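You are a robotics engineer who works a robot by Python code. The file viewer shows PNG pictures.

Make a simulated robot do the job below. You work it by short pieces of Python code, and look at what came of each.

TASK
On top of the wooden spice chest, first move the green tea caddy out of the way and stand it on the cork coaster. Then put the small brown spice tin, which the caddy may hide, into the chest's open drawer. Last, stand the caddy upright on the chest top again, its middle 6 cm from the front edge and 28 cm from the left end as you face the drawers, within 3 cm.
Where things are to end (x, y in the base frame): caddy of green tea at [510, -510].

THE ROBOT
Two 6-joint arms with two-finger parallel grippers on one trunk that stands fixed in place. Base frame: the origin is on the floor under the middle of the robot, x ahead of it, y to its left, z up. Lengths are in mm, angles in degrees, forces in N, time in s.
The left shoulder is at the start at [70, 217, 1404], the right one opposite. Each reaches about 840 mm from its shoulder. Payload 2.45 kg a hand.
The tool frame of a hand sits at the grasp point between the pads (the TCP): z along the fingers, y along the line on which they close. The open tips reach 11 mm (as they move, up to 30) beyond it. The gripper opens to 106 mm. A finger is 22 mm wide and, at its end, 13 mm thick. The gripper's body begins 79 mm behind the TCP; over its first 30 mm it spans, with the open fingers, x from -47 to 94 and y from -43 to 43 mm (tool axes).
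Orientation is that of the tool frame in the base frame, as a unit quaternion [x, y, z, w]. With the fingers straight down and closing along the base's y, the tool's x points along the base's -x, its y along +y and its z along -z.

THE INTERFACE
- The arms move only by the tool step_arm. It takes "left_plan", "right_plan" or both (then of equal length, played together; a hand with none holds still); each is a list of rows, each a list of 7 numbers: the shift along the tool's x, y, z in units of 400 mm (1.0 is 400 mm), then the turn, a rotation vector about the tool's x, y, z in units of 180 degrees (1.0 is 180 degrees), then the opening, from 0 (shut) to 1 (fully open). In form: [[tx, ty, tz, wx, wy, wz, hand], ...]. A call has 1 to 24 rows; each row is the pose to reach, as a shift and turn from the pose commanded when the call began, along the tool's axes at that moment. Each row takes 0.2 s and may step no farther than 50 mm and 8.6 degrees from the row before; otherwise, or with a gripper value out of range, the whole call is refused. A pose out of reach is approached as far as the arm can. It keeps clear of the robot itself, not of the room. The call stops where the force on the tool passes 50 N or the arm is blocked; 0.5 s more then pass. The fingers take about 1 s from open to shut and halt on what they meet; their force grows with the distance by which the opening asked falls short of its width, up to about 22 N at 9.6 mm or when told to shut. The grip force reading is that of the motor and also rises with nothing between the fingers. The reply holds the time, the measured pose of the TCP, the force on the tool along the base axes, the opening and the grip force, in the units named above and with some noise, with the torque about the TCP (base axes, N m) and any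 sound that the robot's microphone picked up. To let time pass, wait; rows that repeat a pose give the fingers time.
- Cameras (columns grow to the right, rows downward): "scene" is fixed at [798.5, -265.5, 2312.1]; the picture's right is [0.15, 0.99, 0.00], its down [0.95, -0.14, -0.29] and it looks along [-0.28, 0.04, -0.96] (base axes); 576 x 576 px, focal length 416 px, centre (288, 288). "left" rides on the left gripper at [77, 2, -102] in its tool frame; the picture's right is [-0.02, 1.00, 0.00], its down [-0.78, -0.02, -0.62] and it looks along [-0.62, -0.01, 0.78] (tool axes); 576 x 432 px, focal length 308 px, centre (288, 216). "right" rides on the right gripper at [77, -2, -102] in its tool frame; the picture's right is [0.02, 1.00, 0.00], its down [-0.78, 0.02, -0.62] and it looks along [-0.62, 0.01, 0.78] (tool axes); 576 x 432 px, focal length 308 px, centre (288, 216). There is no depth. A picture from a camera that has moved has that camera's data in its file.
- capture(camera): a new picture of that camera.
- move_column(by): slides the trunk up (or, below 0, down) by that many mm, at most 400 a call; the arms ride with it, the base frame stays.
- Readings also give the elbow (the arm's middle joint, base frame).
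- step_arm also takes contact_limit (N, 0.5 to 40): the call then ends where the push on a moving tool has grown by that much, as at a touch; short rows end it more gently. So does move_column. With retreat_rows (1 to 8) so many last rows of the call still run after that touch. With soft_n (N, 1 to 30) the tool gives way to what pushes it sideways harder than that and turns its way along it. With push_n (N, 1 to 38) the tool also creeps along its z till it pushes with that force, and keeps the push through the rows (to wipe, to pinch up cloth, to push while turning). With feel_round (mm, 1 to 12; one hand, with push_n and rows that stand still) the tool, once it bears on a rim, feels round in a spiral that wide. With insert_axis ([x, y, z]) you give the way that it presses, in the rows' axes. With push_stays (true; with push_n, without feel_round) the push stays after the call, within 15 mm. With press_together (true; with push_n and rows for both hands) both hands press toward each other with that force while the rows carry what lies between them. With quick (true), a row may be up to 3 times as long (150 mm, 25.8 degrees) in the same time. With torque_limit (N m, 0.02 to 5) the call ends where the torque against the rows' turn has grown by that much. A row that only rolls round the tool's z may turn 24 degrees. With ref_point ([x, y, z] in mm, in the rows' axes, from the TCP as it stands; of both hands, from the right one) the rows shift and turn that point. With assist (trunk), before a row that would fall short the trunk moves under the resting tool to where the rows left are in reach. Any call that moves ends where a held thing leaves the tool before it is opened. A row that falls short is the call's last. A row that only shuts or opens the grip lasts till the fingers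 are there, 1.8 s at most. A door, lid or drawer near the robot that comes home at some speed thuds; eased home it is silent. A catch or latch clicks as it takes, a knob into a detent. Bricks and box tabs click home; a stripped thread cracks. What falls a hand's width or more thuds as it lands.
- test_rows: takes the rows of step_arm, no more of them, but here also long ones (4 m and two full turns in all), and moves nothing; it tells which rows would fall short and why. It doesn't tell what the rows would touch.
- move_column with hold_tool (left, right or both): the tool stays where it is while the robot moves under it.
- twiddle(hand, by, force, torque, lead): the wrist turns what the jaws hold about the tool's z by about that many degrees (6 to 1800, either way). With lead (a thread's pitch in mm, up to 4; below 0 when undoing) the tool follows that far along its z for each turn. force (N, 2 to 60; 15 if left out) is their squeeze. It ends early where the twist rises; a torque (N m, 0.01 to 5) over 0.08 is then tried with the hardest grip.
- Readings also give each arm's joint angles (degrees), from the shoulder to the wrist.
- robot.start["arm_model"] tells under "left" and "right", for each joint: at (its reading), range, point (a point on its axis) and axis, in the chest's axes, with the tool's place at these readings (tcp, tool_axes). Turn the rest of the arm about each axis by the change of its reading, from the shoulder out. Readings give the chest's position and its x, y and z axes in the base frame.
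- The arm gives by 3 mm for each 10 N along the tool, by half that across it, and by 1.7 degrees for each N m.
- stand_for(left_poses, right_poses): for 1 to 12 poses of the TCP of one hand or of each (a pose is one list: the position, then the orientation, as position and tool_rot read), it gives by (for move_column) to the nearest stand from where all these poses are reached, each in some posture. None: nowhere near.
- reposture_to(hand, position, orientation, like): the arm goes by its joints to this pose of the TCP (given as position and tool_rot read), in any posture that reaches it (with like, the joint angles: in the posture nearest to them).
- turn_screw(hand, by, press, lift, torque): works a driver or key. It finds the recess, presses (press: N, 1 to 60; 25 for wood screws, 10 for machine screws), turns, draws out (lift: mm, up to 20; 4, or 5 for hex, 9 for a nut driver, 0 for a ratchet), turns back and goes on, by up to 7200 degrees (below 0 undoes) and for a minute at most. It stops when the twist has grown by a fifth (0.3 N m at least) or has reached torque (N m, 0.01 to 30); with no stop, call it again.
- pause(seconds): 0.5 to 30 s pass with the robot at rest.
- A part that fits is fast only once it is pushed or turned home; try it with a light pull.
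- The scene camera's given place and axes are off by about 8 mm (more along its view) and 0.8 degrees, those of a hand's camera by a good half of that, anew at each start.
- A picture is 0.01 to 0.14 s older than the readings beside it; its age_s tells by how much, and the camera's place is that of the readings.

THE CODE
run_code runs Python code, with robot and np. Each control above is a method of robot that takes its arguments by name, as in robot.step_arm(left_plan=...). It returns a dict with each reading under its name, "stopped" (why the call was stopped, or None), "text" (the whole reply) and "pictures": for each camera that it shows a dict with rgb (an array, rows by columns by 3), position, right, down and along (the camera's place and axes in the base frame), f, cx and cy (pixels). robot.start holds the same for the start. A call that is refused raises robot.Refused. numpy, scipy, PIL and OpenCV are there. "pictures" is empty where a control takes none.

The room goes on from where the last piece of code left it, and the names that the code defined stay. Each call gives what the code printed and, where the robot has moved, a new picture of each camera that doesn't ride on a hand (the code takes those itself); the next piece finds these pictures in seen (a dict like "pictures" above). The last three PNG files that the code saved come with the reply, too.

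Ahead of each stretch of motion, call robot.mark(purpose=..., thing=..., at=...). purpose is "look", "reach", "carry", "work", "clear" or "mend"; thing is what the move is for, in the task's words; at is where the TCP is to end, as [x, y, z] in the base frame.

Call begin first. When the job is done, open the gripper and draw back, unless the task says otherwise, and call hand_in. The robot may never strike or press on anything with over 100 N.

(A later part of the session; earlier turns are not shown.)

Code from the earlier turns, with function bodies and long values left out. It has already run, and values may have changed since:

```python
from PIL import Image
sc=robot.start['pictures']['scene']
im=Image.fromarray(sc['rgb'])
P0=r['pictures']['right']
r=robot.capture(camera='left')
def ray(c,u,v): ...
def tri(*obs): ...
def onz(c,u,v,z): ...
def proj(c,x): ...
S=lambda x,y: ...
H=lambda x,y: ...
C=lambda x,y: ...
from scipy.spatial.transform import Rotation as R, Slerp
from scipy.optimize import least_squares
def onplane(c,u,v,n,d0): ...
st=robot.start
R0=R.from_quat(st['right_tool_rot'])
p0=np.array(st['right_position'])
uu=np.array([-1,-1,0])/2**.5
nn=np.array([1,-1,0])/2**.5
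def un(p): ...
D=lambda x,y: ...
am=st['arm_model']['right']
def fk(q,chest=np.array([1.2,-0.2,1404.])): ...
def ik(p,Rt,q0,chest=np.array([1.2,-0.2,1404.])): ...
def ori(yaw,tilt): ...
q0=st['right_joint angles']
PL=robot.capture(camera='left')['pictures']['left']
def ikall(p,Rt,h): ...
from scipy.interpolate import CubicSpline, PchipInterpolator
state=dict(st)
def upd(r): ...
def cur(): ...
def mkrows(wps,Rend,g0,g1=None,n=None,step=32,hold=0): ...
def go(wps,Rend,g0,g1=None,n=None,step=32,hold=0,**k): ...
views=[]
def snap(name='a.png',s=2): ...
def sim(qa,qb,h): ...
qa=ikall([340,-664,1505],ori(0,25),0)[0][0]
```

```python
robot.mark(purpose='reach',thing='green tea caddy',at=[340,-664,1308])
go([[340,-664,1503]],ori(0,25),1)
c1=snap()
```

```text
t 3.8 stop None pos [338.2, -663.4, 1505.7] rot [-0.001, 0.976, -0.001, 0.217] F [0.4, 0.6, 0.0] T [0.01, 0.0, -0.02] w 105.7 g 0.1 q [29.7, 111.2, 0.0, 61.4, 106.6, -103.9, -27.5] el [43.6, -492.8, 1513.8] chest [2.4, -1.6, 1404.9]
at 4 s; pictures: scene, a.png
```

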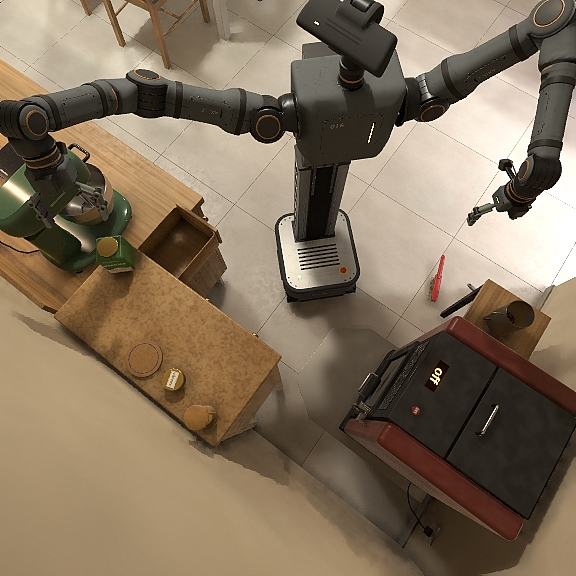

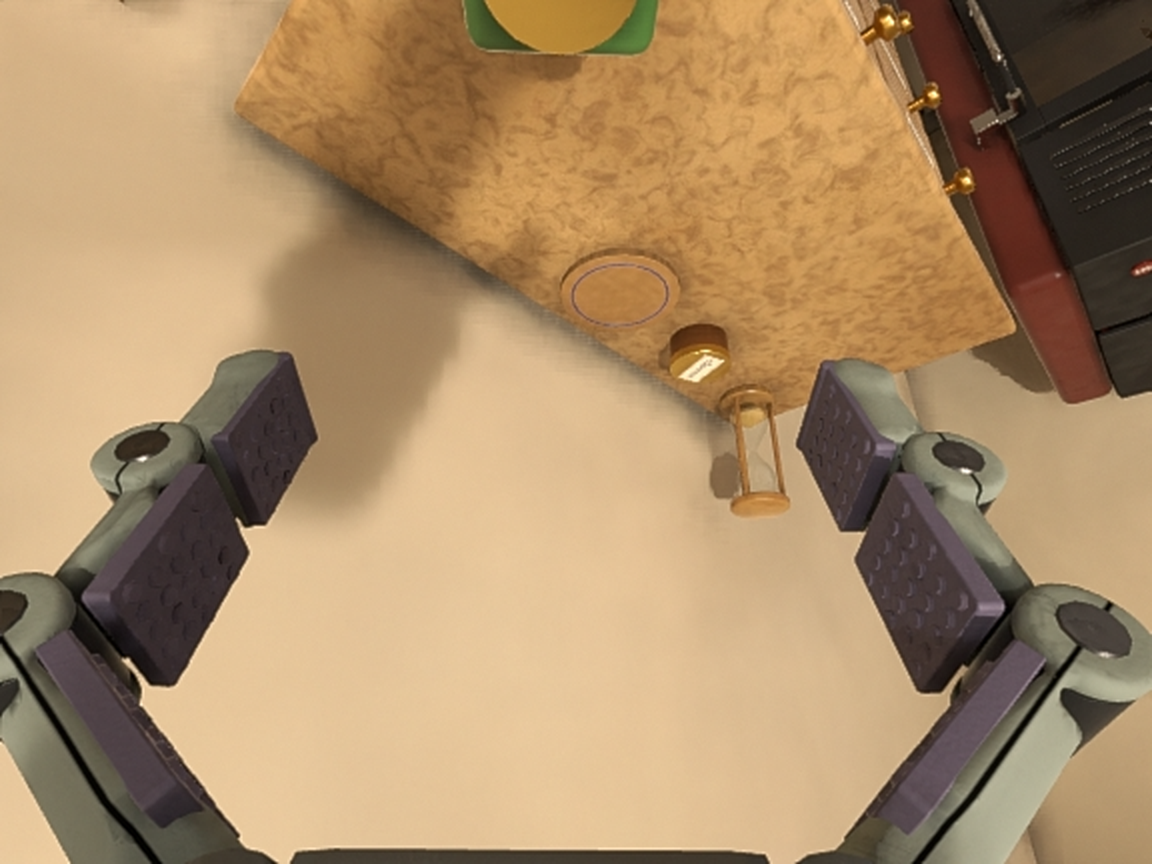

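```python
sc1=seen['scene']
H1=lambda x,y:(c1,x/2,y/2)
print('FL',tri(H(758,537),H1(1016,331)))
print('tin',tri(H(409,585),H1(701,367)))
print('hg',tri(H(495,767),H1(760,505)))
print('BR',tri(S(97,587),H1(233,107)))
for z in (1330,1340):
    print(onz(*H1(490,52),z),onz(*H1(630,55),z),onz(*H1(464,10),z-4),onz(*H1(657,10),z-4),'lid',onz(*H1(560,53),z+12),onz(*H1(484,0),z+12),onz(*H1(637,0),z+12))
Image.fromarray(sc1['rgb']).crop((125,195,240,310)).resize((1150,1150),Image.BICUBIC).save('b.png')
```

```text
FL (array([ 665.4, -270.3, 1235.4]), [0.2, 0.2])
tin (array([ 689.6, -548.4, 1266.6]), [1.8, 1.8])
hg (array([ 791.2, -477.3, 1359.3]), [2.0, 2.0])
BR (array([ 466. , -855.7, 1231.3]), [10.2, 10.2])
[ 370.8 -697.9 1330. ] [ 370.5 -644.5 1330. ] [ 358.1 -706.4 1326. ] [ 356.3 -636.  1326. ] lid [ 363.  -670.9 1342. ] [ 345.8 -696.4 1342. ] [ 344.5 -645.1 1342. ]
[ 364.5 -696.5 1340. ] [ 364.3 -645.4 1340. ] [ 352.5 -704.6 1336. ] [ 350.8 -637.2 1336. ] lid [ 356.8 -670.7 1352. ] [ 340.4 -695.  1352. ] [ 339.1 -646.  1352. ]
at 4 s; pictures: b.png
```

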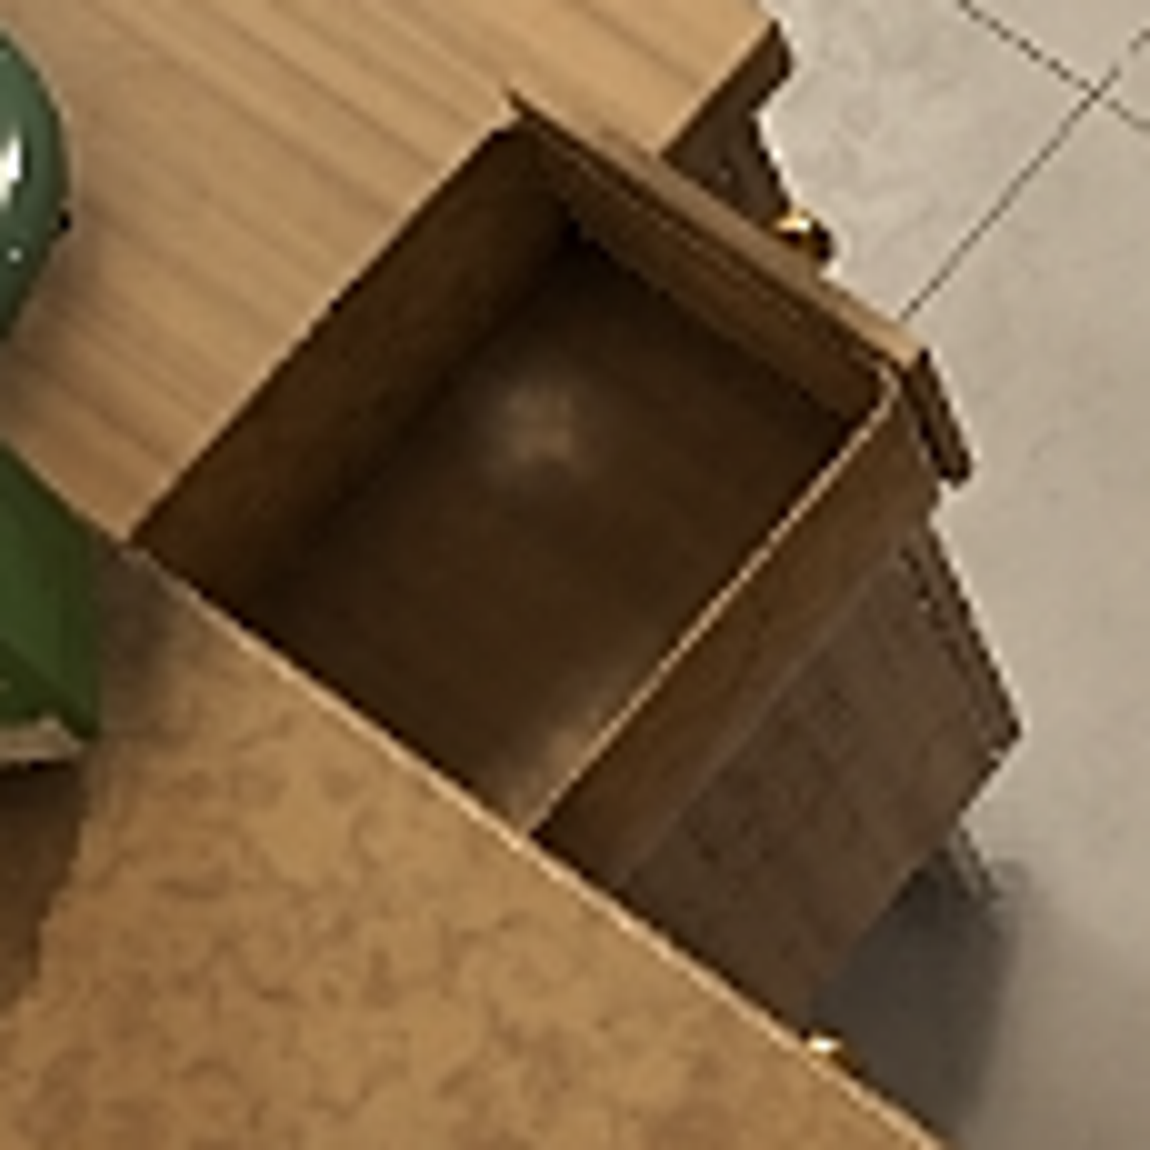

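```python
upd(robot.move_column(by=-120))
c2=snap()
```

```text
t 5.8 stop None pos [337.6, -663.8, 1386.2] rot [-0.002, 0.976, -0.001, 0.217] F [0.4, -0.4, -0.8] T [0.03, 0.01, 0.01] w 105.7 g 0.1 q [29.4, 111.6, 0.0, 61.3, 107.0, -103.9, -27.6] el [43.1, -490.5, 1395.0] chest [2.6, -0.4, 1284.0]
at 6 s; pictures: scene, a.png
```

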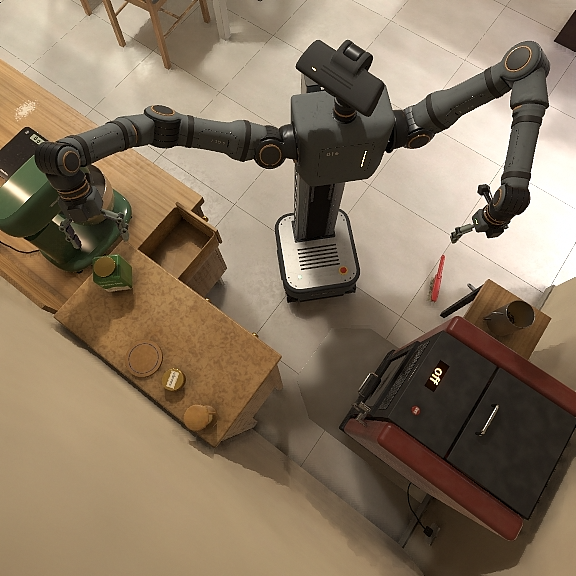

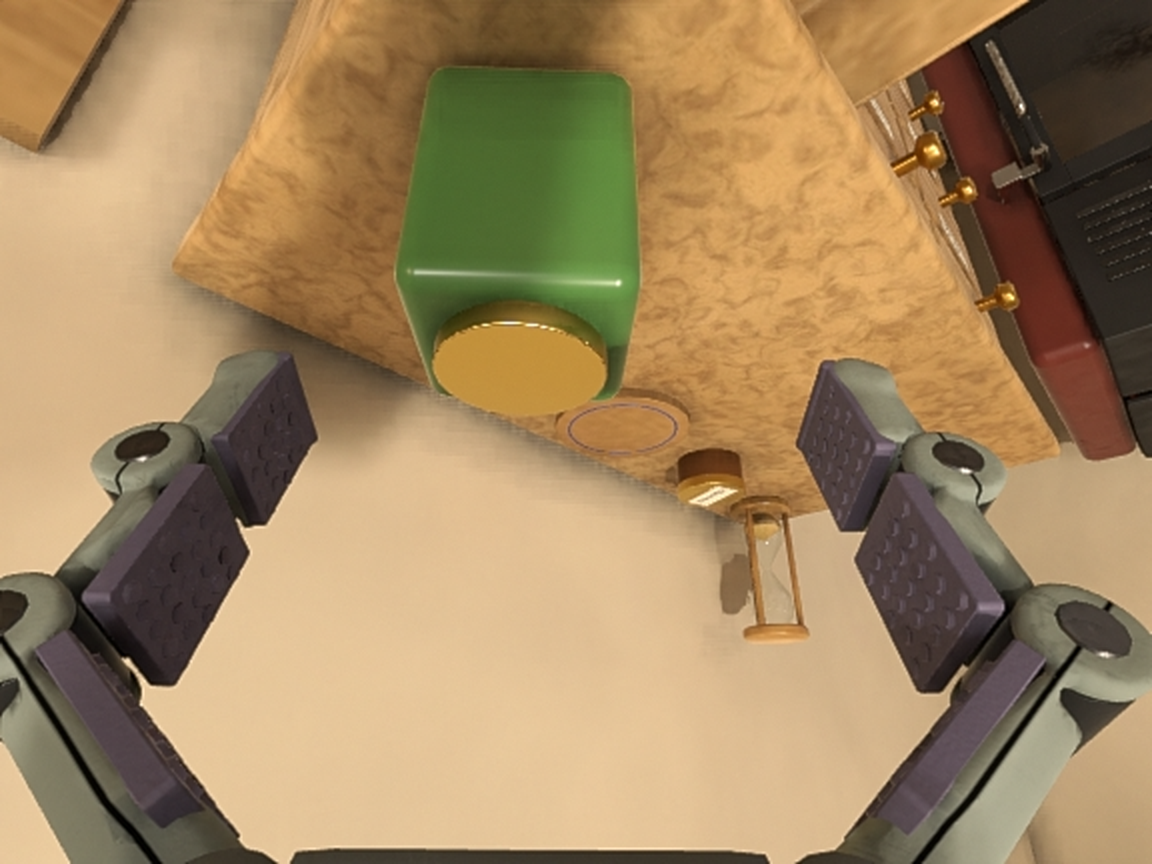

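```python
sc2=seen['scene']
H2=lambda x,y:(c2,x/2,y/2)
print('FL',tri(H(758,537),H1(1016,331),H2(1061,453)))
print('tin',tri(H(409,585),H1(701,367),H2(712,495)))
print('hg',tri(H(495,767),H1(760,505),H2(777,636)))
print('BR',tri(H2(172,268),H1(233,107)))
print('coaster',tri(H(301,501),H1(620,295),H2(623,428)))
for z in (1232,1236): print('base',onz(*H2(440,67),z),onz(*H2(618,72),z))
for z in (1338,1344,1350): print('lid',[onz(*H2(*p),z) for p in [(433,366),(607,371),(521,323),(520,415)]])
scn=robot.capture(camera='scene')['pictures']['scene']
W=Image.new('RGB',(1200,600))
W.paste(Image.fromarray(sc1['rgb']).crop((75,220,155,300)).resize((600,600),Image.BICUBIC),(0,0))
W.paste(Image.fromarray(scn['rgb']).crop((75,220,155,300)).resize((600,600),Image.BICUBIC),(600,0));W.save('b.png')
c2b=snap()
```

```text
FL (array([ 664.6, -270.5, 1235.9]), [0.0, 0.4, 0.4])
tin (array([ 688.2, -548.1, 1267.8]), [1.7, 2.0, 0.6])
hg (array([ 787.4, -477.3, 1361. ]), [1.9, 2.6, 1.1])
BR (array([ 462.7, -860.9, 1240.8]), [1.1, 1.1])
coaster (array([ 623.6, -625.1, 1241.7]), [1.6, 2.0, 0.7])
base [ 364.  -712.8 1232. ] [ 364.  -649.6 1232. ]
base [ 361.4 -711.9 1236. ] [ 361.4 -649.8 1236. ]
lid [array([ 393.8, -708.6, 1338. ]), array([ 394.5, -652.5, 1338. ]), array([ 369.8, -678.9, 1338. ]), array([ 426.2, -682.6, 1338. ])]
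lid [array([ 384.3, -706.1, 1344. ]), array([ 385. , -653.2, 1344. ]), array([ 361.7, -678.1, 1344. ]), array([ 414.8, -681.6, 1344. ])]
lid [array([ 374.8, -703.6, 1350. ]), array([ 375.5, -653.9, 1350. ]), array([ 353.6, -677.3, 1350. ]), array([ 403.5, -680.6, 1350. ])]
at 6 s; pictures: b.png, a.png
```

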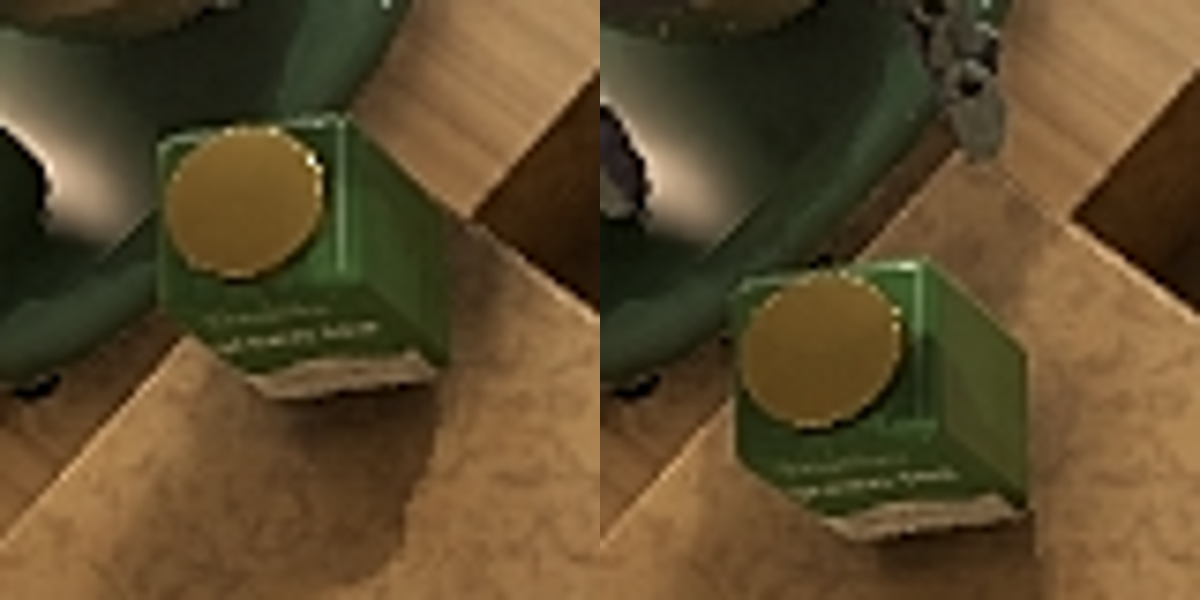

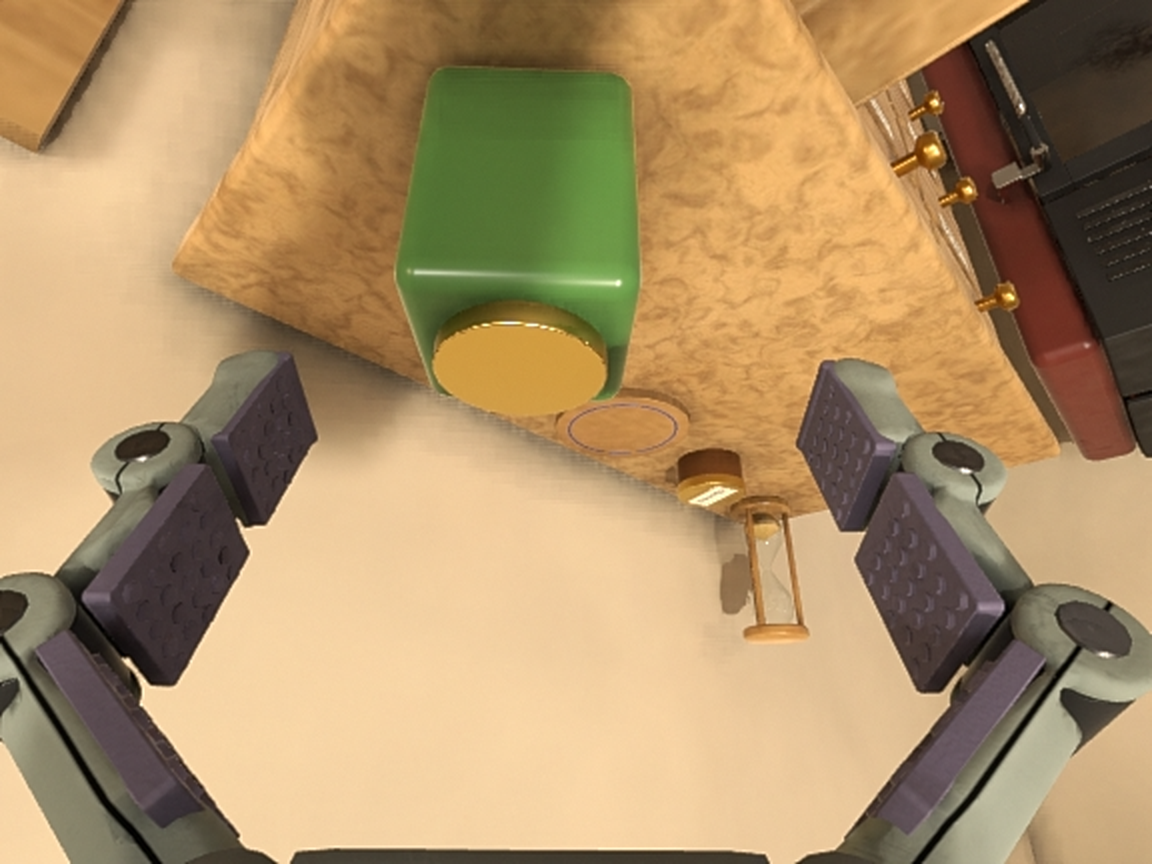

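```python
P0=dict(P0);P0['tcp']=(p0,R0)
def adj(c,x):
    c2_=dict(c)
    if 'tcp' in c:
        Rt=c['tcp'][1];dp=Rt.apply(x[0:3]);dr=R.from_rotvec(Rt.apply(np.radians(x[3:6])))
    else:
        dp=x[6:9];dr=R.from_rotvec(np.radians(x[9:12]))
    c2_['position']=np.array(c['position'])+dp
    for k in('right','down','along'): c2_[k]=dr.apply(np.array(c[k]))
    return c2_
obs={'FL':[S(1005,746),H(758,537),H1(1016,331),H2(1061,453)],
 'BR':[S(97,587),H2(172,268),H1(233,107)],
 'tin':[(sc,115+58.2,330+49.8),H(409,585),H1(701,367),H2(712,495)],
 'hg':[(sc,115+81.3,330+87.8),H(495,767),H1(760,505),H2(777,636)],
 'coaster':[(sc,115+28.5,330+28.5),H(301,501),H1(620,295),H2(623,428)],
 'lid':[(sc,75+221/7.5,220+350/7.5),H2(520,376)],
 'FR':[(sc,75+362/7.5,220+152/7.5)],'BL':[S(738,1108)]}
flat=['FL','BR','FR','BL']
sym=[((290,353),(825,362)),((142,445),(958,456)),((85,598),(1003,607)),((38,650),(1043,660)),((165,685),(928,691)),((258,525),(850,531))]
def ba():
    names=list(obs)
    X0=[tri(*obs[k])[0] if len(obs[k])>1 else onz(*obs[k][0],1236) for k in names]
    def f(x):
        r=list(x[0:3]/2.7)+list(x[3:6]/0.35)+list(x[6:9]/np.array([6,6,10]))+list(x[9:12]/0.6)
        for i,k in enumerate(names):
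            X=x[13+3*i:16+3*i]
            for c,u,v in obs[k]: r+=list((proj(adj(c,x),X)-[u,v])/(0.9 if 'tcp' in c else 0.5))
            if k in flat: r.append((X[2]-x[12])/0.7)
        ca=adj(P0,x)
        for a,b in sym:
            pa,da=ray(ca,a[0]/2,a[1]/2);pb,db=ray(ca,b[0]/2,b[1]/2)
            xx=-11 if a in((165,685),(258,525)) else 11
            A=R0.inv().apply(onplane(ca,a[0]/2,a[1]/2,[1,0,0],p0[0]-xx)*0+pa+da*(p0[0]-xx-pa[0])/da[0]-p0)
            B=R0.inv().apply(pb+db*(p0[0]-xx-pb[0])/db[0]-p0)
            r+=[(A[1]+B[1])/2.0,(A[2]-B[2])/2.0]
        return np.array(r)
    s=least_squares(f,np.r_[np.zeros(12),1236,np.ravel(X0)])
    print('cal',s.x[:13].round(2),'cost',s.cost.round(1))
    pts={k:s.x[13+3*i:16+3*i] for i,k in enumerate(names)}
    for k,v in pts.items(): print(k,v.round(1),un(v))
    return s.x[:13],pts
cal,pts=ba()
a2=adj(c2,cal)
print('base',onz(a2,220,33.5,cal[12]),onz(a2,309,36,cal[12]))
for z in (1305,1310):
    print(robot.test_rows(right_plan=mkrows([[391,-678,z]],ori(0,25),1))['text'],ikall([391,-678,z],ori(0,25),-120))
```

```text
cal [ 5.80000e-01  2.20000e+00  3.54000e+00 -2.00000e-01 -5.00000e-02
  2.10000e-01  4.15000e+00 -1.80000e-01  1.67400e+01 -3.70000e-01
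 -1.40000e-01 -2.00000e-01  1.23423e+03] cost 11.1
FL [ 665.1 -269.  1234.5] [-280.1  660.5 1234.5]
BR [ 466.4 -859.9 1234. ] [ 278.3  937.9 1234. ]
tin [ 686.1 -545.9 1266.5] [ -99.2  871.1 1266.5]
hg [ 786.7 -476.  1359.3] [-219.7  892.9 1359.3]
coaster [ 618.5 -622.6 1242.6] [   2.9  877.6 1242.6]
lid [ 389.  -677.5 1341.2] [ 204.   754.1 1341.2]
FR [ 272.2 -666.3 1234.2] [ 278.7  663.6 1234.2]
BL [ 860.  -464.5 1234.2] [-279.7  936.6 1234.2]
base [ 361.3 -708.5 1234.2] [ 361.6 -647.  1234.2]
every row is in reach [(array([ 26.4, 101.2,   0. ,  63. ,  99.3, -96.4, -26.6]), array([ 310.5,  408.6, 1349.6]))]
every row is in reach [(array([ 23.8, 103.4,   0. ,  62.2, 102.4, -95.2, -27.1]), array([ 309.9,  405.7, 1359.7]))]
at 6 s; pictures: scene
```

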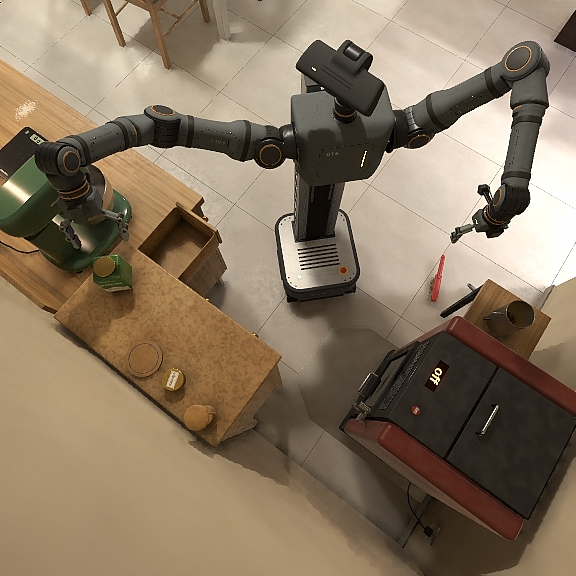

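```python
robot.mark(purpose='reach',thing='green tea caddy',at=[390,-677.5,1307])
go([[366,-675,1355],[390,-677.5,1306]],ori(0,25),1,n=8)
c3=snap()
```

```text
t 7.9 stop None pos [390.6, -677.6, 1305.2] rot [0.003, 0.977, -0.001, 0.215] F [-0.2, 0.3, 0.0] T [0.03, 0.01, -0.01] w 105.7 g 0.0 q [30.7, 99.1, 0.0, 64.2, 95.6, -98.9, -25.6] el [70.8, -509.4, 1338.8] chest [0.7, -1.5, 1284.5]
at 8 s; pictures: scene, a.png
```

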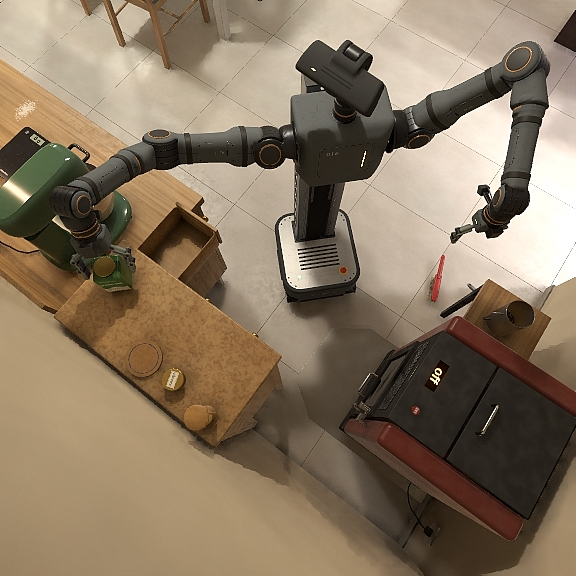

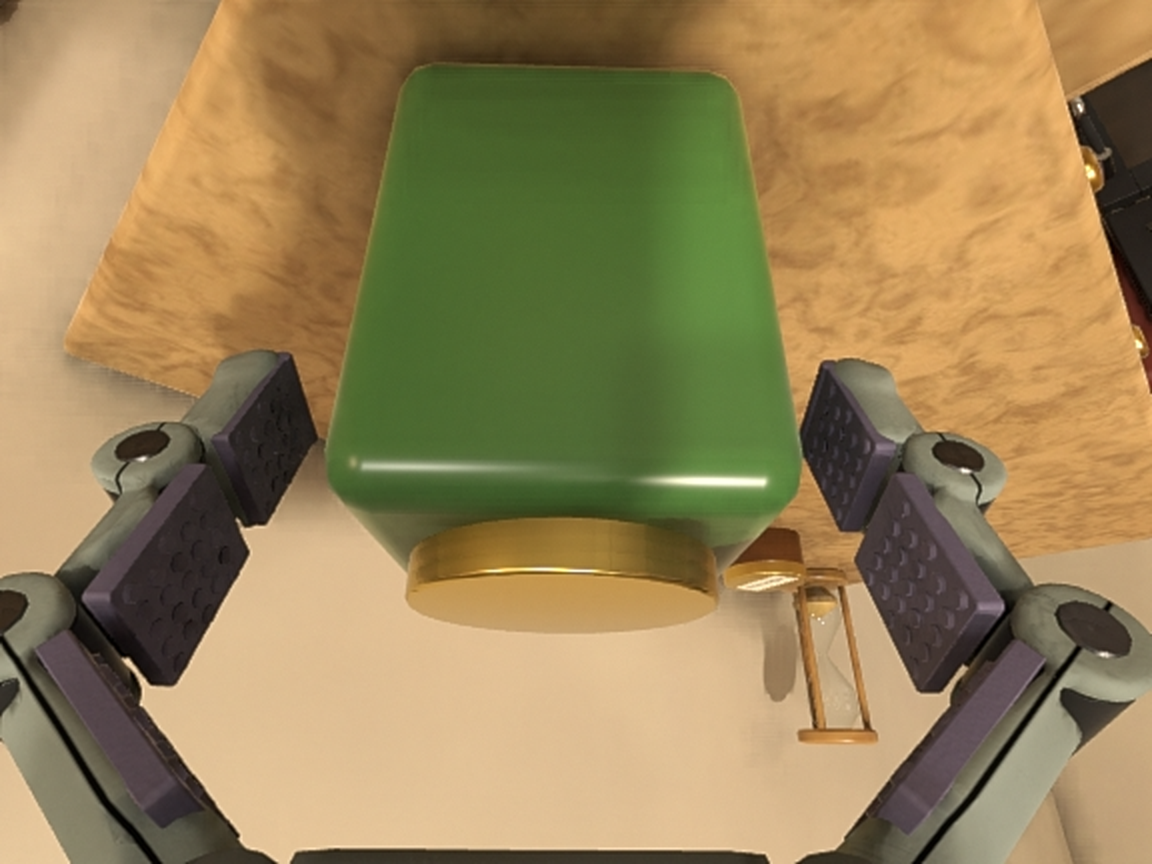

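```python
upd(robot.step_arm(right_plan=[[0,0,0,0,0,0,0.0]]))
c4=snap()
H3=lambda x,y:(c3,x/2,y/2)
obs['lid'].append(H3(562,606));obs['BR'].append(H3(64,349));obs['hg'].append(H3(838,741));obs['tin'].append(H3(767,582))
cal,pts=ba()
pg,Rg=cur()
qg=np.array(state['right_joint angles'])
for tgt in ([617,-621,1400],[617,-621,1380],[590,-610,1400]):
  for q,_ in ikall(tgt,ori(-45,25),0):
    if q[1]<90: print(tgt,q);sim(qg,q,0)
```

```text
t 9.2 stop None pos [390.3, -677.5, 1304.8] rot [0.003, 0.977, 0.0, 0.215] F [0.5, -0.2, -0.2] T [-0.01, -0.01, -0.02] w 70.0 g 21.2 q [30.2, 99.3, 0.0, 64.0, 96.0, -98.8, -25.7] el [68.5, -510.7, 1342.4] chest [0.5, -1.2, 1284.5]
cal [ 1.30000e+00  2.46000e+00  3.26000e+00 -1.20000e-01 -3.70000e-01
  2.80000e-01  4.00000e+00 -6.40000e-01  1.57100e+01 -4.50000e-01
 -1.70000e-01 -3.20000e-01  1.23711e+03] cost 15.0
FL [ 665.7 -270.4 1237.3] [-279.5  662.  1237.3]
BR [ 466.1 -859.7 1237. ] [ 278.3  937.5 1237. ]
tin [ 686.3 -546.7 1269.6] [ -98.8  871.9 1269.6]
hg [ 786.6 -477.  1363.1] [-218.9  893.5 1363.1]
coaster [ 618.9 -623.2 1245.1] [   3.   878.3 1245.1]
lid [ 389.5 -677.9 1341.3] [ 203.9  754.7 1341.3]
FR [ 273.5 -665.9 1237.1] [ 277.5  664.3 1237.1]
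BL [ 859.8 -466.  1237.1] [-278.5  937.5 1237.1]
[617, -621, 1400] [ 99.8  33.7   0.   18.8  -9.9 -92.2   7.9]
   [ 204.5  751.7 1427.6] tilt 0.0 el [ 311.3  410.2 1461.1]
   [ 233.2  784.7 1403. ] tilt 4.3 el [ 301.3  425.8 1427.7]
   [ 243.4  813.5 1372.1] tilt 7.5 el [ 280.1  443.8 1401.8]
   [ 233.3  838.4 1341.8] tilt 9.9 el [ 249.7  462.5 1385.8]
   [ 204.3  858.8 1319.3] tilt 11.2 el [ 212.6  479.6 1381.5]
   [ 160.8  873.8 1310.8] tilt 11.2 el [ 171.6  492.7 1389.5]
   [ 108.7  882.3 1320.5] tilt 9.6 el [ 129.4  499.6 1409.1]
   [  54.2  883.3 1350.1] tilt 5.9 el [  88.9  498.3 1438.9]
   [   2.8  875.5 1399.6] tilt 0.1 el [  52.4  487.2 1476.4]
[617, -621, 1380] [ 91.6  34.8   0.   28.6  -5.2 -95.2   8.4]
   [ 204.5  751.7 1427.6] tilt 0.0 el [ 311.3  410.2 1461.1]
   [ 226.5  781.7 1400.6] tilt 3.2 el [ 301.3  425.7 1427.9]
   [ 232.2  808.5 1370.2] tilt 5.8 el [ 281.   443.1 1401.1]
   [ 220.9  832.1 1341.7] tilt 7.6 el [ 252.1  460.9 1382.7]
   [ 193.7  852.  1320.4] tilt 8.7 el [ 216.4  477.4 1374.3]
   [ 153.9  867.3 1311.1] tilt 8.8 el [ 176.3  490.6 1376.5]
   [ 105.8  877.  1317.1] tilt 7.5 el [ 134.1  498.9 1389.2]
   [  53.9  880.1 1340.1] tilt 4.6 el [  92.1  500.4 1411.4]
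   [   2.7  875.6 1380.7] tilt 0.1 el [  52.5  493.8 1441.5]
[590, -610, 1400] [  83.8   37.2    0.    45.7    0.  -106.1    8.8]
   [ 204.5  751.7 1427.6] tilt 0.0 el [ 311.3  410.2 1461.1]
   [ 217.1  774.  1399.6] tilt 1.5 el [ 301.6  425.3 1428.8]
   [ 216.2  794.8 1372.8] tilt 3.0 el [ 282.9  441.7 1401.8]
   [ 202.3  813.8 1350.6] tilt 4.2 el [ 256.2  458.4 1381.6]
   [ 176.9  830.1 1336.5] tilt 5.1 el [ 223.2  474.  1369.6]
   [ 142.6  842.9 1333. ] tilt 5.3 el [ 185.4  487.  1366.5]
   [ 102.   851.1 1341.9] tilt 4.6 el [ 144.9  496.2 1372.4]
   [  58.3  853.4 1364.4] tilt 2.9 el [ 103.4  500.2 1386.9]
   [  14.5  848.4 1400.4] tilt 0.0 el [  62.9  497.8 1408.9]
at 9 s; pictures: scene, a.png
```

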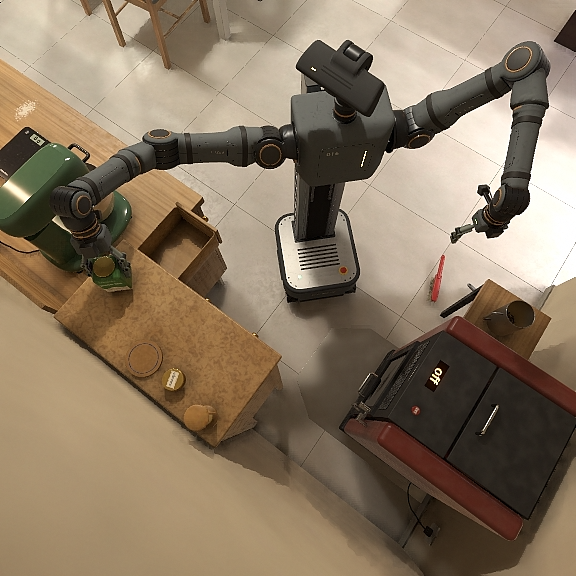

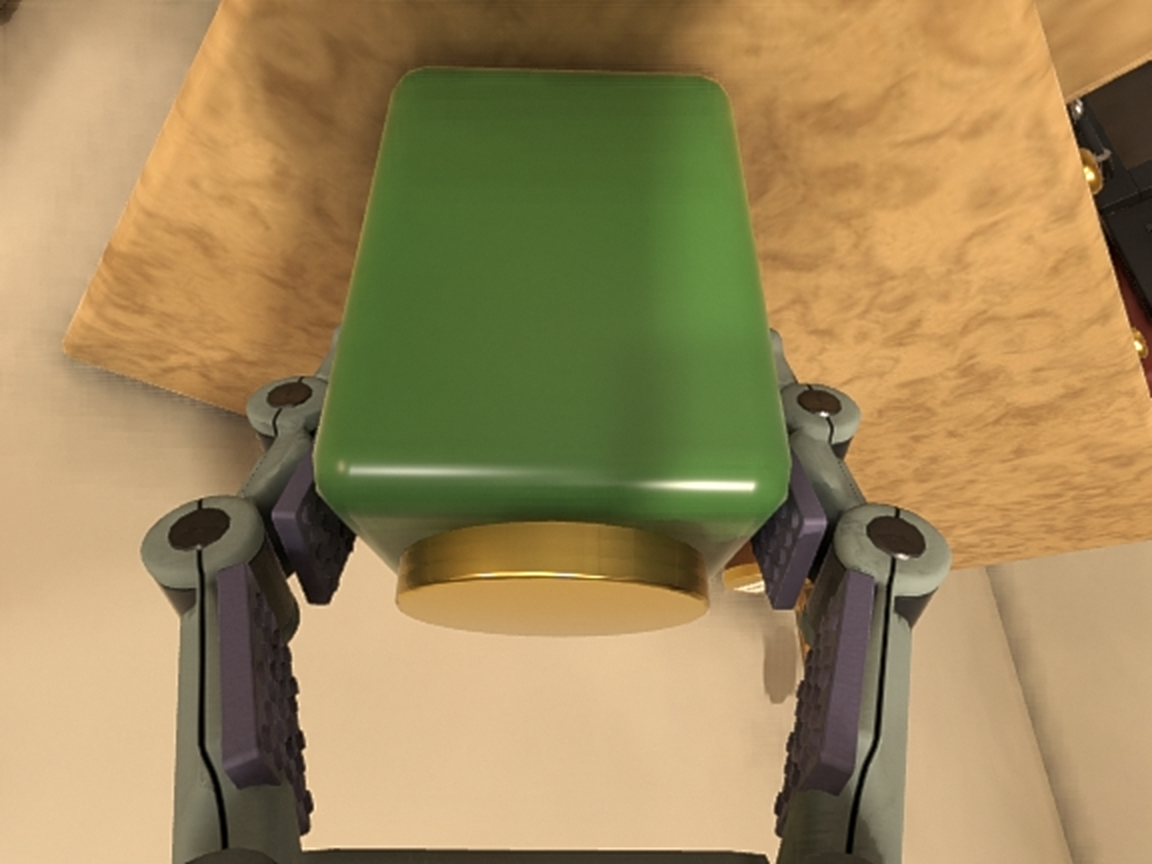

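```python
def xy(u,n,z): return u*uu+n*nn+np.array([0,0,z])
pc=xy(6,877,1312)
robot.mark(purpose='carry',thing='green tea caddy',at=list(map(float,pc.round(1))))
upd(robot.move_column(by=140))
c5=snap()
qg=np.array(state['right_joint angles'])
for tgt in (xy(8,860,1390),xy(8,868,1385),xy(6,877,1380)):
  for q,_ in ikall(tgt,ori(-45,24.8),20):
    if q[1]<90: print(tgt,q);sim(qg,q,20)
```

```text
t 11.5 stop None pos [392.1, -679.7, 1444.3] rot [0.003, 0.977, 0.0, 0.215] F [-0.2, 0.6, -1.3] T [0.01, 0.0, 0.01] w 70.0 g 21.9 q [30.6, 98.9, 0.0, 64.0, 95.5, -98.9, -25.7] el [72.1, -509.8, 1481.4] chest [2.2, -2.2, 1424.0]
[ 602.45497757 -613.76868607 1390.        ] [  81.4   37.1    0.    43.4    1.2 -102.1    9.9]
   [ 204.6  752.4 1446.5] tilt 0.0 el [ 311.1  410.9 1479.3]
   [ 216.9  776.4 1417.3] tilt 1.8 el [ 300.9  426.1 1447.3]
   [ 216.   798.6 1388.5] tilt 3.3 el [ 281.9  442.4 1420.3]
   [ 202.3  818.6 1363.6] tilt 4.7 el [ 255.4  458.7 1399.8]
   [ 176.9  835.8 1345.8] tilt 5.5 el [ 222.6  473.9 1387. ]
   [ 142.   849.5 1337.9] tilt 5.7 el [ 185.1  486.6 1382.6]
   [ 100.4  858.8 1341.9] tilt 5.0 el [ 144.7  495.6 1386.8]
   [  54.8  862.6 1359.1] tilt 3.2 el [ 103.2  499.6 1399.2]
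   [   8.3  860.  1389.8] tilt 0.3 el [  62.4  497.7 1418.9]
[ 608.11183182 -619.42554032 1385.        ] [ 83.5  36.7   0.   39.   -0.1 -99.3   9.3]
   [ 204.6  752.4 1446.5] tilt 0.0 el [ 311.1  410.9 1479.3]
   [ 219.5  778.4 1417.8] tilt 2.1 el [ 300.8  426.2 1447.2]
   [ 220.5  802.1 1388.5] tilt 3.9 el [ 281.6  442.7 1420.4]
   [ 207.8  823.4 1362.3] tilt 5.4 el [ 254.6  459.2 1400.4]
   [ 182.5  841.6 1342.9] tilt 6.3 el [ 221.2  474.6 1388.5]
   [ 146.8  856.1 1333.6] tilt 6.4 el [ 183.3  487.5 1385.5]
   [ 103.7  866.  1336.8] tilt 5.6 el [ 142.5  496.4 1391.4]
   [  56.5  870.4 1353.9] tilt 3.5 el [ 100.9  500.1 1405.7]
   [   8.3  868.1 1385.4] tilt 0.3 el [  60.3  497.4 1427.5]
[ 615.89000641 -624.37528779 1380.        ] [ 86.9  35.9   0.   32.4  -2.2 -95.5   8.8]
   [ 204.6  752.4 1446.5] tilt 0.0 el [ 311.1  410.9 1479.3]
   [ 223.3  781.1 1418.5] tilt 2.8 el [ 300.7  426.3 1447. ]
   [ 227.1  807.1 1388.1] tilt 5.0 el [ 281.   443.1 1420.3]
   [ 215.6  830.  1359.7] tilt 6.7 el [ 253.1  460.2 1401.1]
   [ 189.8  849.4 1337.9] tilt 7.7 el [ 218.8  476.  1390.8]
   [ 152.3  864.6 1326.7] tilt 7.7 el [ 179.9  489.  1390. ]
   [ 106.6  874.9 1329. ] tilt 6.7 el [ 138.6  497.6 1398.7]
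   [  56.6  879.3 1346.5] tilt 4.2 el [  96.8  500.5 1416.4]
   [   5.8  876.9 1380.1] tilt 0.3 el [  56.6  496.4 1441.6]
at 11 s; pictures: scene, a.png
```

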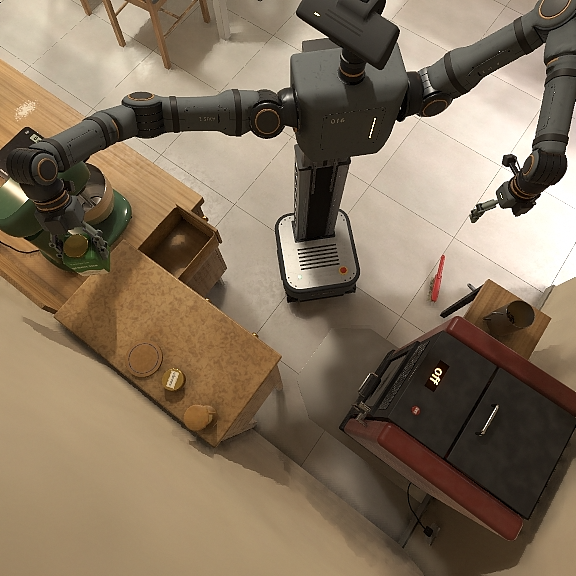

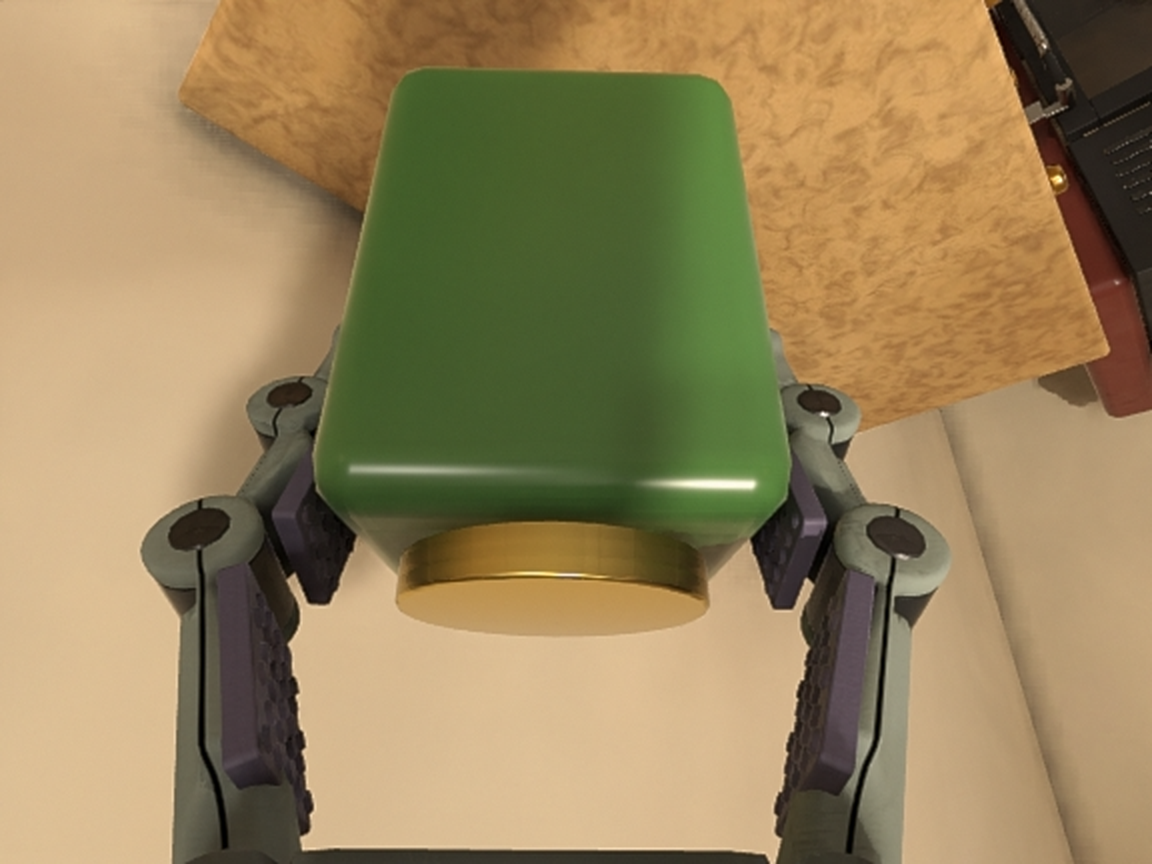

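```python
Rc45=R.from_euler('z',-45,degrees=True)*Rg
tgt=xy(14,852,1378)
qb=[q for q,_ in ikall(tgt,Rc45,20) if q[1]<90][0]
zs=[fk(qg+(qb-qg)*t,np.array([1.2,-0.2,1424.]))[0][2] for t in np.linspace(0,1,21)]
print(qb,min(zs))
assert min(zs)>1332
r=upd(robot.reposture_to(hand='right',position=list(map(float,tgt)),orientation=list(map(float,Rc45.as_quat())),like=list(map(float,qb))))
print(r['text'][:300])
c6=snap()
```

```text
[  75.6   39.1    0.    50.4    5.4 -104.4   11.6] 1337.837608244597
Traceback (most recent call last):
  File "code15", line 7, in <module>
    r=upd(robot.reposture_to(hand='right',position=list(map(float,tgt)),orientation=list(map(float,Rc45.as_quat())),like=list(map(float,qb))))
          ~~~~~~~~~~~~~~~~~~^^^^^^^^^^^^^^^^^^^^^^^^^^^^^^^^^^^^^^^^^^^^^^^^^^^^^^^^^^^^^^^^^^^^^^^^^^^^^^^^^^^^^^^^^^^^^^^^^^^^^^^^^^^^^^^^^
Refused: it found no way there; nothing moved
at 11 s; pictures: scene
```

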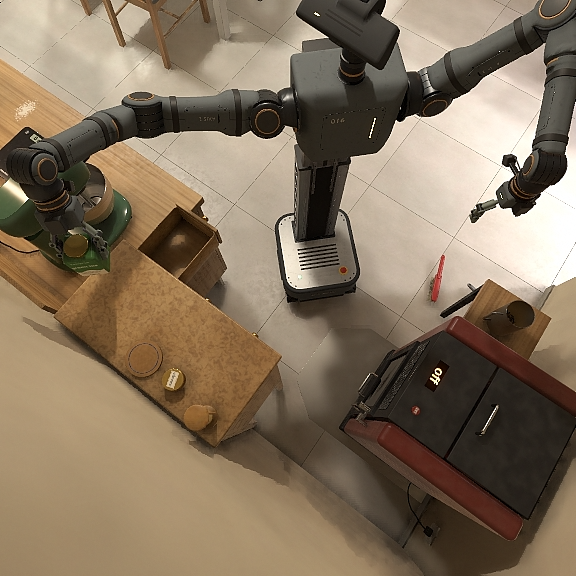

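```python
ch20=np.array([1.2,-0.2,1424.])
for u_,n_,z_,yw in [(170,780,1410,-10),(170,780,1390,-10),(140,800,1400,-20),(140,800,1380,-20),(100,820,1400,-30),(100,820,1380,-30),(60,840,1390,-40),(60,820,1370,-45),(20,820,1370,-45)]:
    Rt=R.from_euler('z',yw,degrees=True)*Rg
    for q,el in ikall(xy(u_,n_,z_),Rt,20):
        if q[1]<90:
            P=np.array([un(fk(qg+(q-qg)*t,ch20)[0]) for t in np.linspace(0,1,21)])
            print((u_,n_,z_,yw),q,el,'minz',P[:,2].min(),'maxu',P[:,0].max())
print(robot.test_rows(right_plan=mkrows([xy(6,877,1330)],Rc45,0))['text'])
print(robot.test_rows(right_plan=mkrows([xy(-99,868,1275)],Rc45,0))['text'])
print(robot.stand_for(right_poses=[list(xy(-99,868,1275))+list(Rc45.as_quat())])['text'])
```

```text
(170, 780, 1410, -10) [  49.1   78.7    0.    67.6   65.9 -106.9  -15. ] [ 266.   452.9 1408.9] minz 1409.9 maxu 204.6
(140, 800, 1400, -20) [  56.5   68.3    0.    67.4   49.4 -109.3   -7. ] [ 223.6  473.7 1388.8] minz 1396.4 maxu 205.2
(140, 800, 1380, -20) [  48.2   72.4    0.    69.7   57.  -104.3   -3.8] [ 243.7  463.7 1386.9] minz 1380.1 maxu 204.6
(100, 820, 1400, -30) [  65.7   56.3    0.    63.7   30.1 -111.    -1.1] [ 164.5  491.8 1384. ] minz 1382.1 maxu 207.6
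(100, 820, 1380, -30) [  60.    58.5    0.    66.1   35.  -108.6    1.6] [ 178.2  486.8 1372.8] minz 1371.8 maxu 205.6
(60, 840, 1390, -40) [  71.4   46.7    0.    57.4   15.  -108.3    6.2] [ 114.2  498.3 1388. ] minz 1360.1 maxu 210.8
(60, 820, 1370, -45) [  61.7   49.7    0.    67.7   20.9 -110.8   16.3] [ 135.2  492.  1359.8] minz 1352.5 maxu 205.5
(20, 820, 1370, -45) [  64.9   43.3    0.    65.8   14.3 -111.1   16.8] [ 101.2  493.6 1359.9] minz 1342.3 maxu 205.4
every row is in reach
right hand would fall short: row 14, 15, 16 (row 14: joint 2 at its end (1 is at the shoulder); short by 20.0 mm and 2.0 degrees; another posture of the arm reaches the last pose; with assist the robot looks for a place from which the rows are in reach)
by: None
at 11 s; pictures: scene
```

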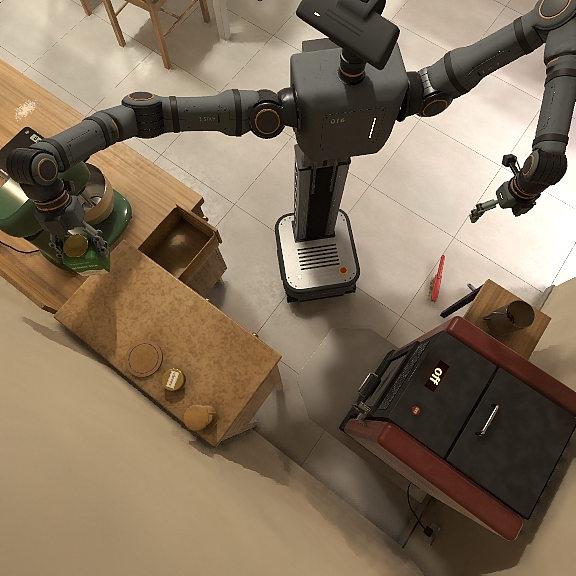

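```python
def repost(p,Rt,q):
    return upd(robot.reposture_to(hand='right',position=list(map(float,p)),orientation=list(map(float,Rt.as_quat())),like=list(map(float,q))))
robot.mark(purpose='carry',thing='green tea caddy',at=list(map(float,pc.round(1))))
for u_,n_,z_,yw in [(130,803,1392,-22),(170,780,1412,-10)]:
    Rt=R.from_euler('z',yw,degrees=True)*Rg
    qb=[q for q,_ in ikall(xy(u_,n_,z_),Rt,20) if q[1]<90][0];print(qb)
    try:
        repost(xy(u_,n_,z_),Rt,qb);break
    except robot.Refused as e: print(e)
c6=snap()
```

```text
[  55.4   67.1    0.    68.4   48.2 -108.5   -4.1]
t 13.2 stop None pos [475.3, -661.2, 1391.8] rot [0.188, 0.959, -0.039, 0.211] F [-0.7, -1.2, -1.9] T [0.05, 0.01, 0.0] w 70.0 g 22.3 q [54.1, 68.7, 0.0, 69.5, 50.7, -108.3, -3.3] el [172.8, -496.1, 1384.6] chest [3.2, -2.6, 1423.9]
at 13 s; pictures: scene, a.png
```

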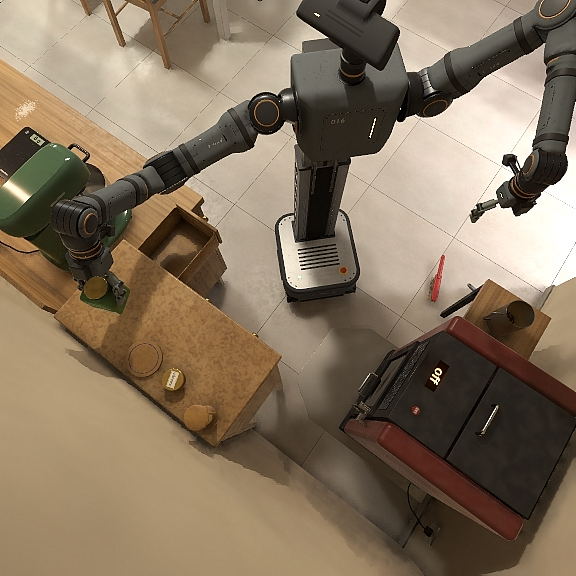

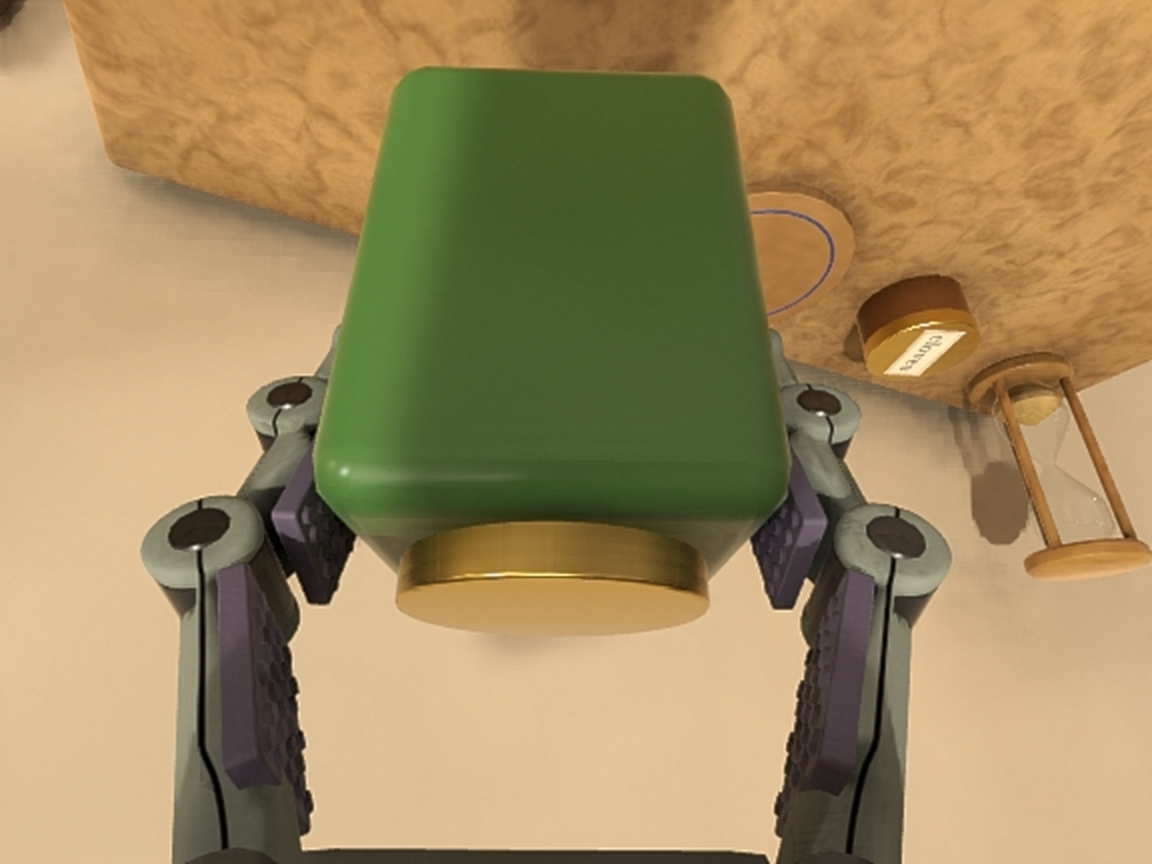

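```python
H6=lambda x,y:(c6,x/2,y/2)
obs['tin'].append(H6(925,353));obs['hg'].append(H6(1091,562));obs['BR'].append(H6(110,166))
obs['FL'].append((c5,1110/2,354/2));obs['BR'].append((c5,178/2,98/2))
cal,pts=ba()
a6=adj(c6,cal)
print([np.linalg.norm((onz(a6,x/2,y/2,pts['coaster'][2])-pts['coaster'])[:2]).round(1) for x,y in [(752,212),(800,215),(833,255),(810,293),(772,313)]])
cu,cn,_=un(pts['coaster'])
wp=[xy(cu+45,cn-22,1362),xy(cu+2.5,cn-2,1325)]
t=robot.test_rows(right_plan=mkrows(wp,Rc45,0,n=11))['text'];print(t)
if t.startswith('every'):
    go(wp,Rc45,0,n=11)
    c7=snap()
```

```text
cal [-1.35000e+00  2.03000e+00  3.93000e+00 -1.30000e-01 -2.30000e-01
  1.40000e-01  3.74000e+00  1.58000e+00  1.47300e+01 -5.10000e-01
 -1.90000e-01 -4.00000e-02  1.23697e+03] cost 22.5
FL [ 666.2 -270.1 1237.2] [-280.1  662.1 1237.2]
BR [ 469.5 -860.5 1236.7] [ 276.5  940.4 1236.7]
tin [ 687.8 -546.  1268.7] [-100.3  872.4 1268.7]
hg [ 787.5 -475.7 1361.4] [-220.5  893.3 1361.4]
coaster [ 620.9 -622.7 1244.3] [   1.3  879.4 1244.3]
lid [ 391.9 -678.  1341.6] [ 202.3  756.6 1341.6]
FR [ 276.  -667.1 1237. ] [ 276.6  666.9 1237. ]
BL [ 860.9 -464.4 1237. ] [-280.4  937.1 1237. ]
[np.float64(38.6), np.float64(37.8), np.float64(37.3), np.float64(37.7), np.float64(37.9)]
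every row is in reach
t 16.0 stop None pos [619.1, -621.3, 1324.5] rot [0.376, 0.901, -0.082, 0.2] F [0.1, 0.5, -2.0] T [-0.02, -0.02, 0.01] w 70.0 g 21.8 q [72.9, 38.3, 0.0, 44.9, 6.2, -96.3, 12.7] el [299.2, -400.5, 1385.3] chest [4.7, -0.9, 1423.9]
at 16 s; pictures: scene, a.png
```

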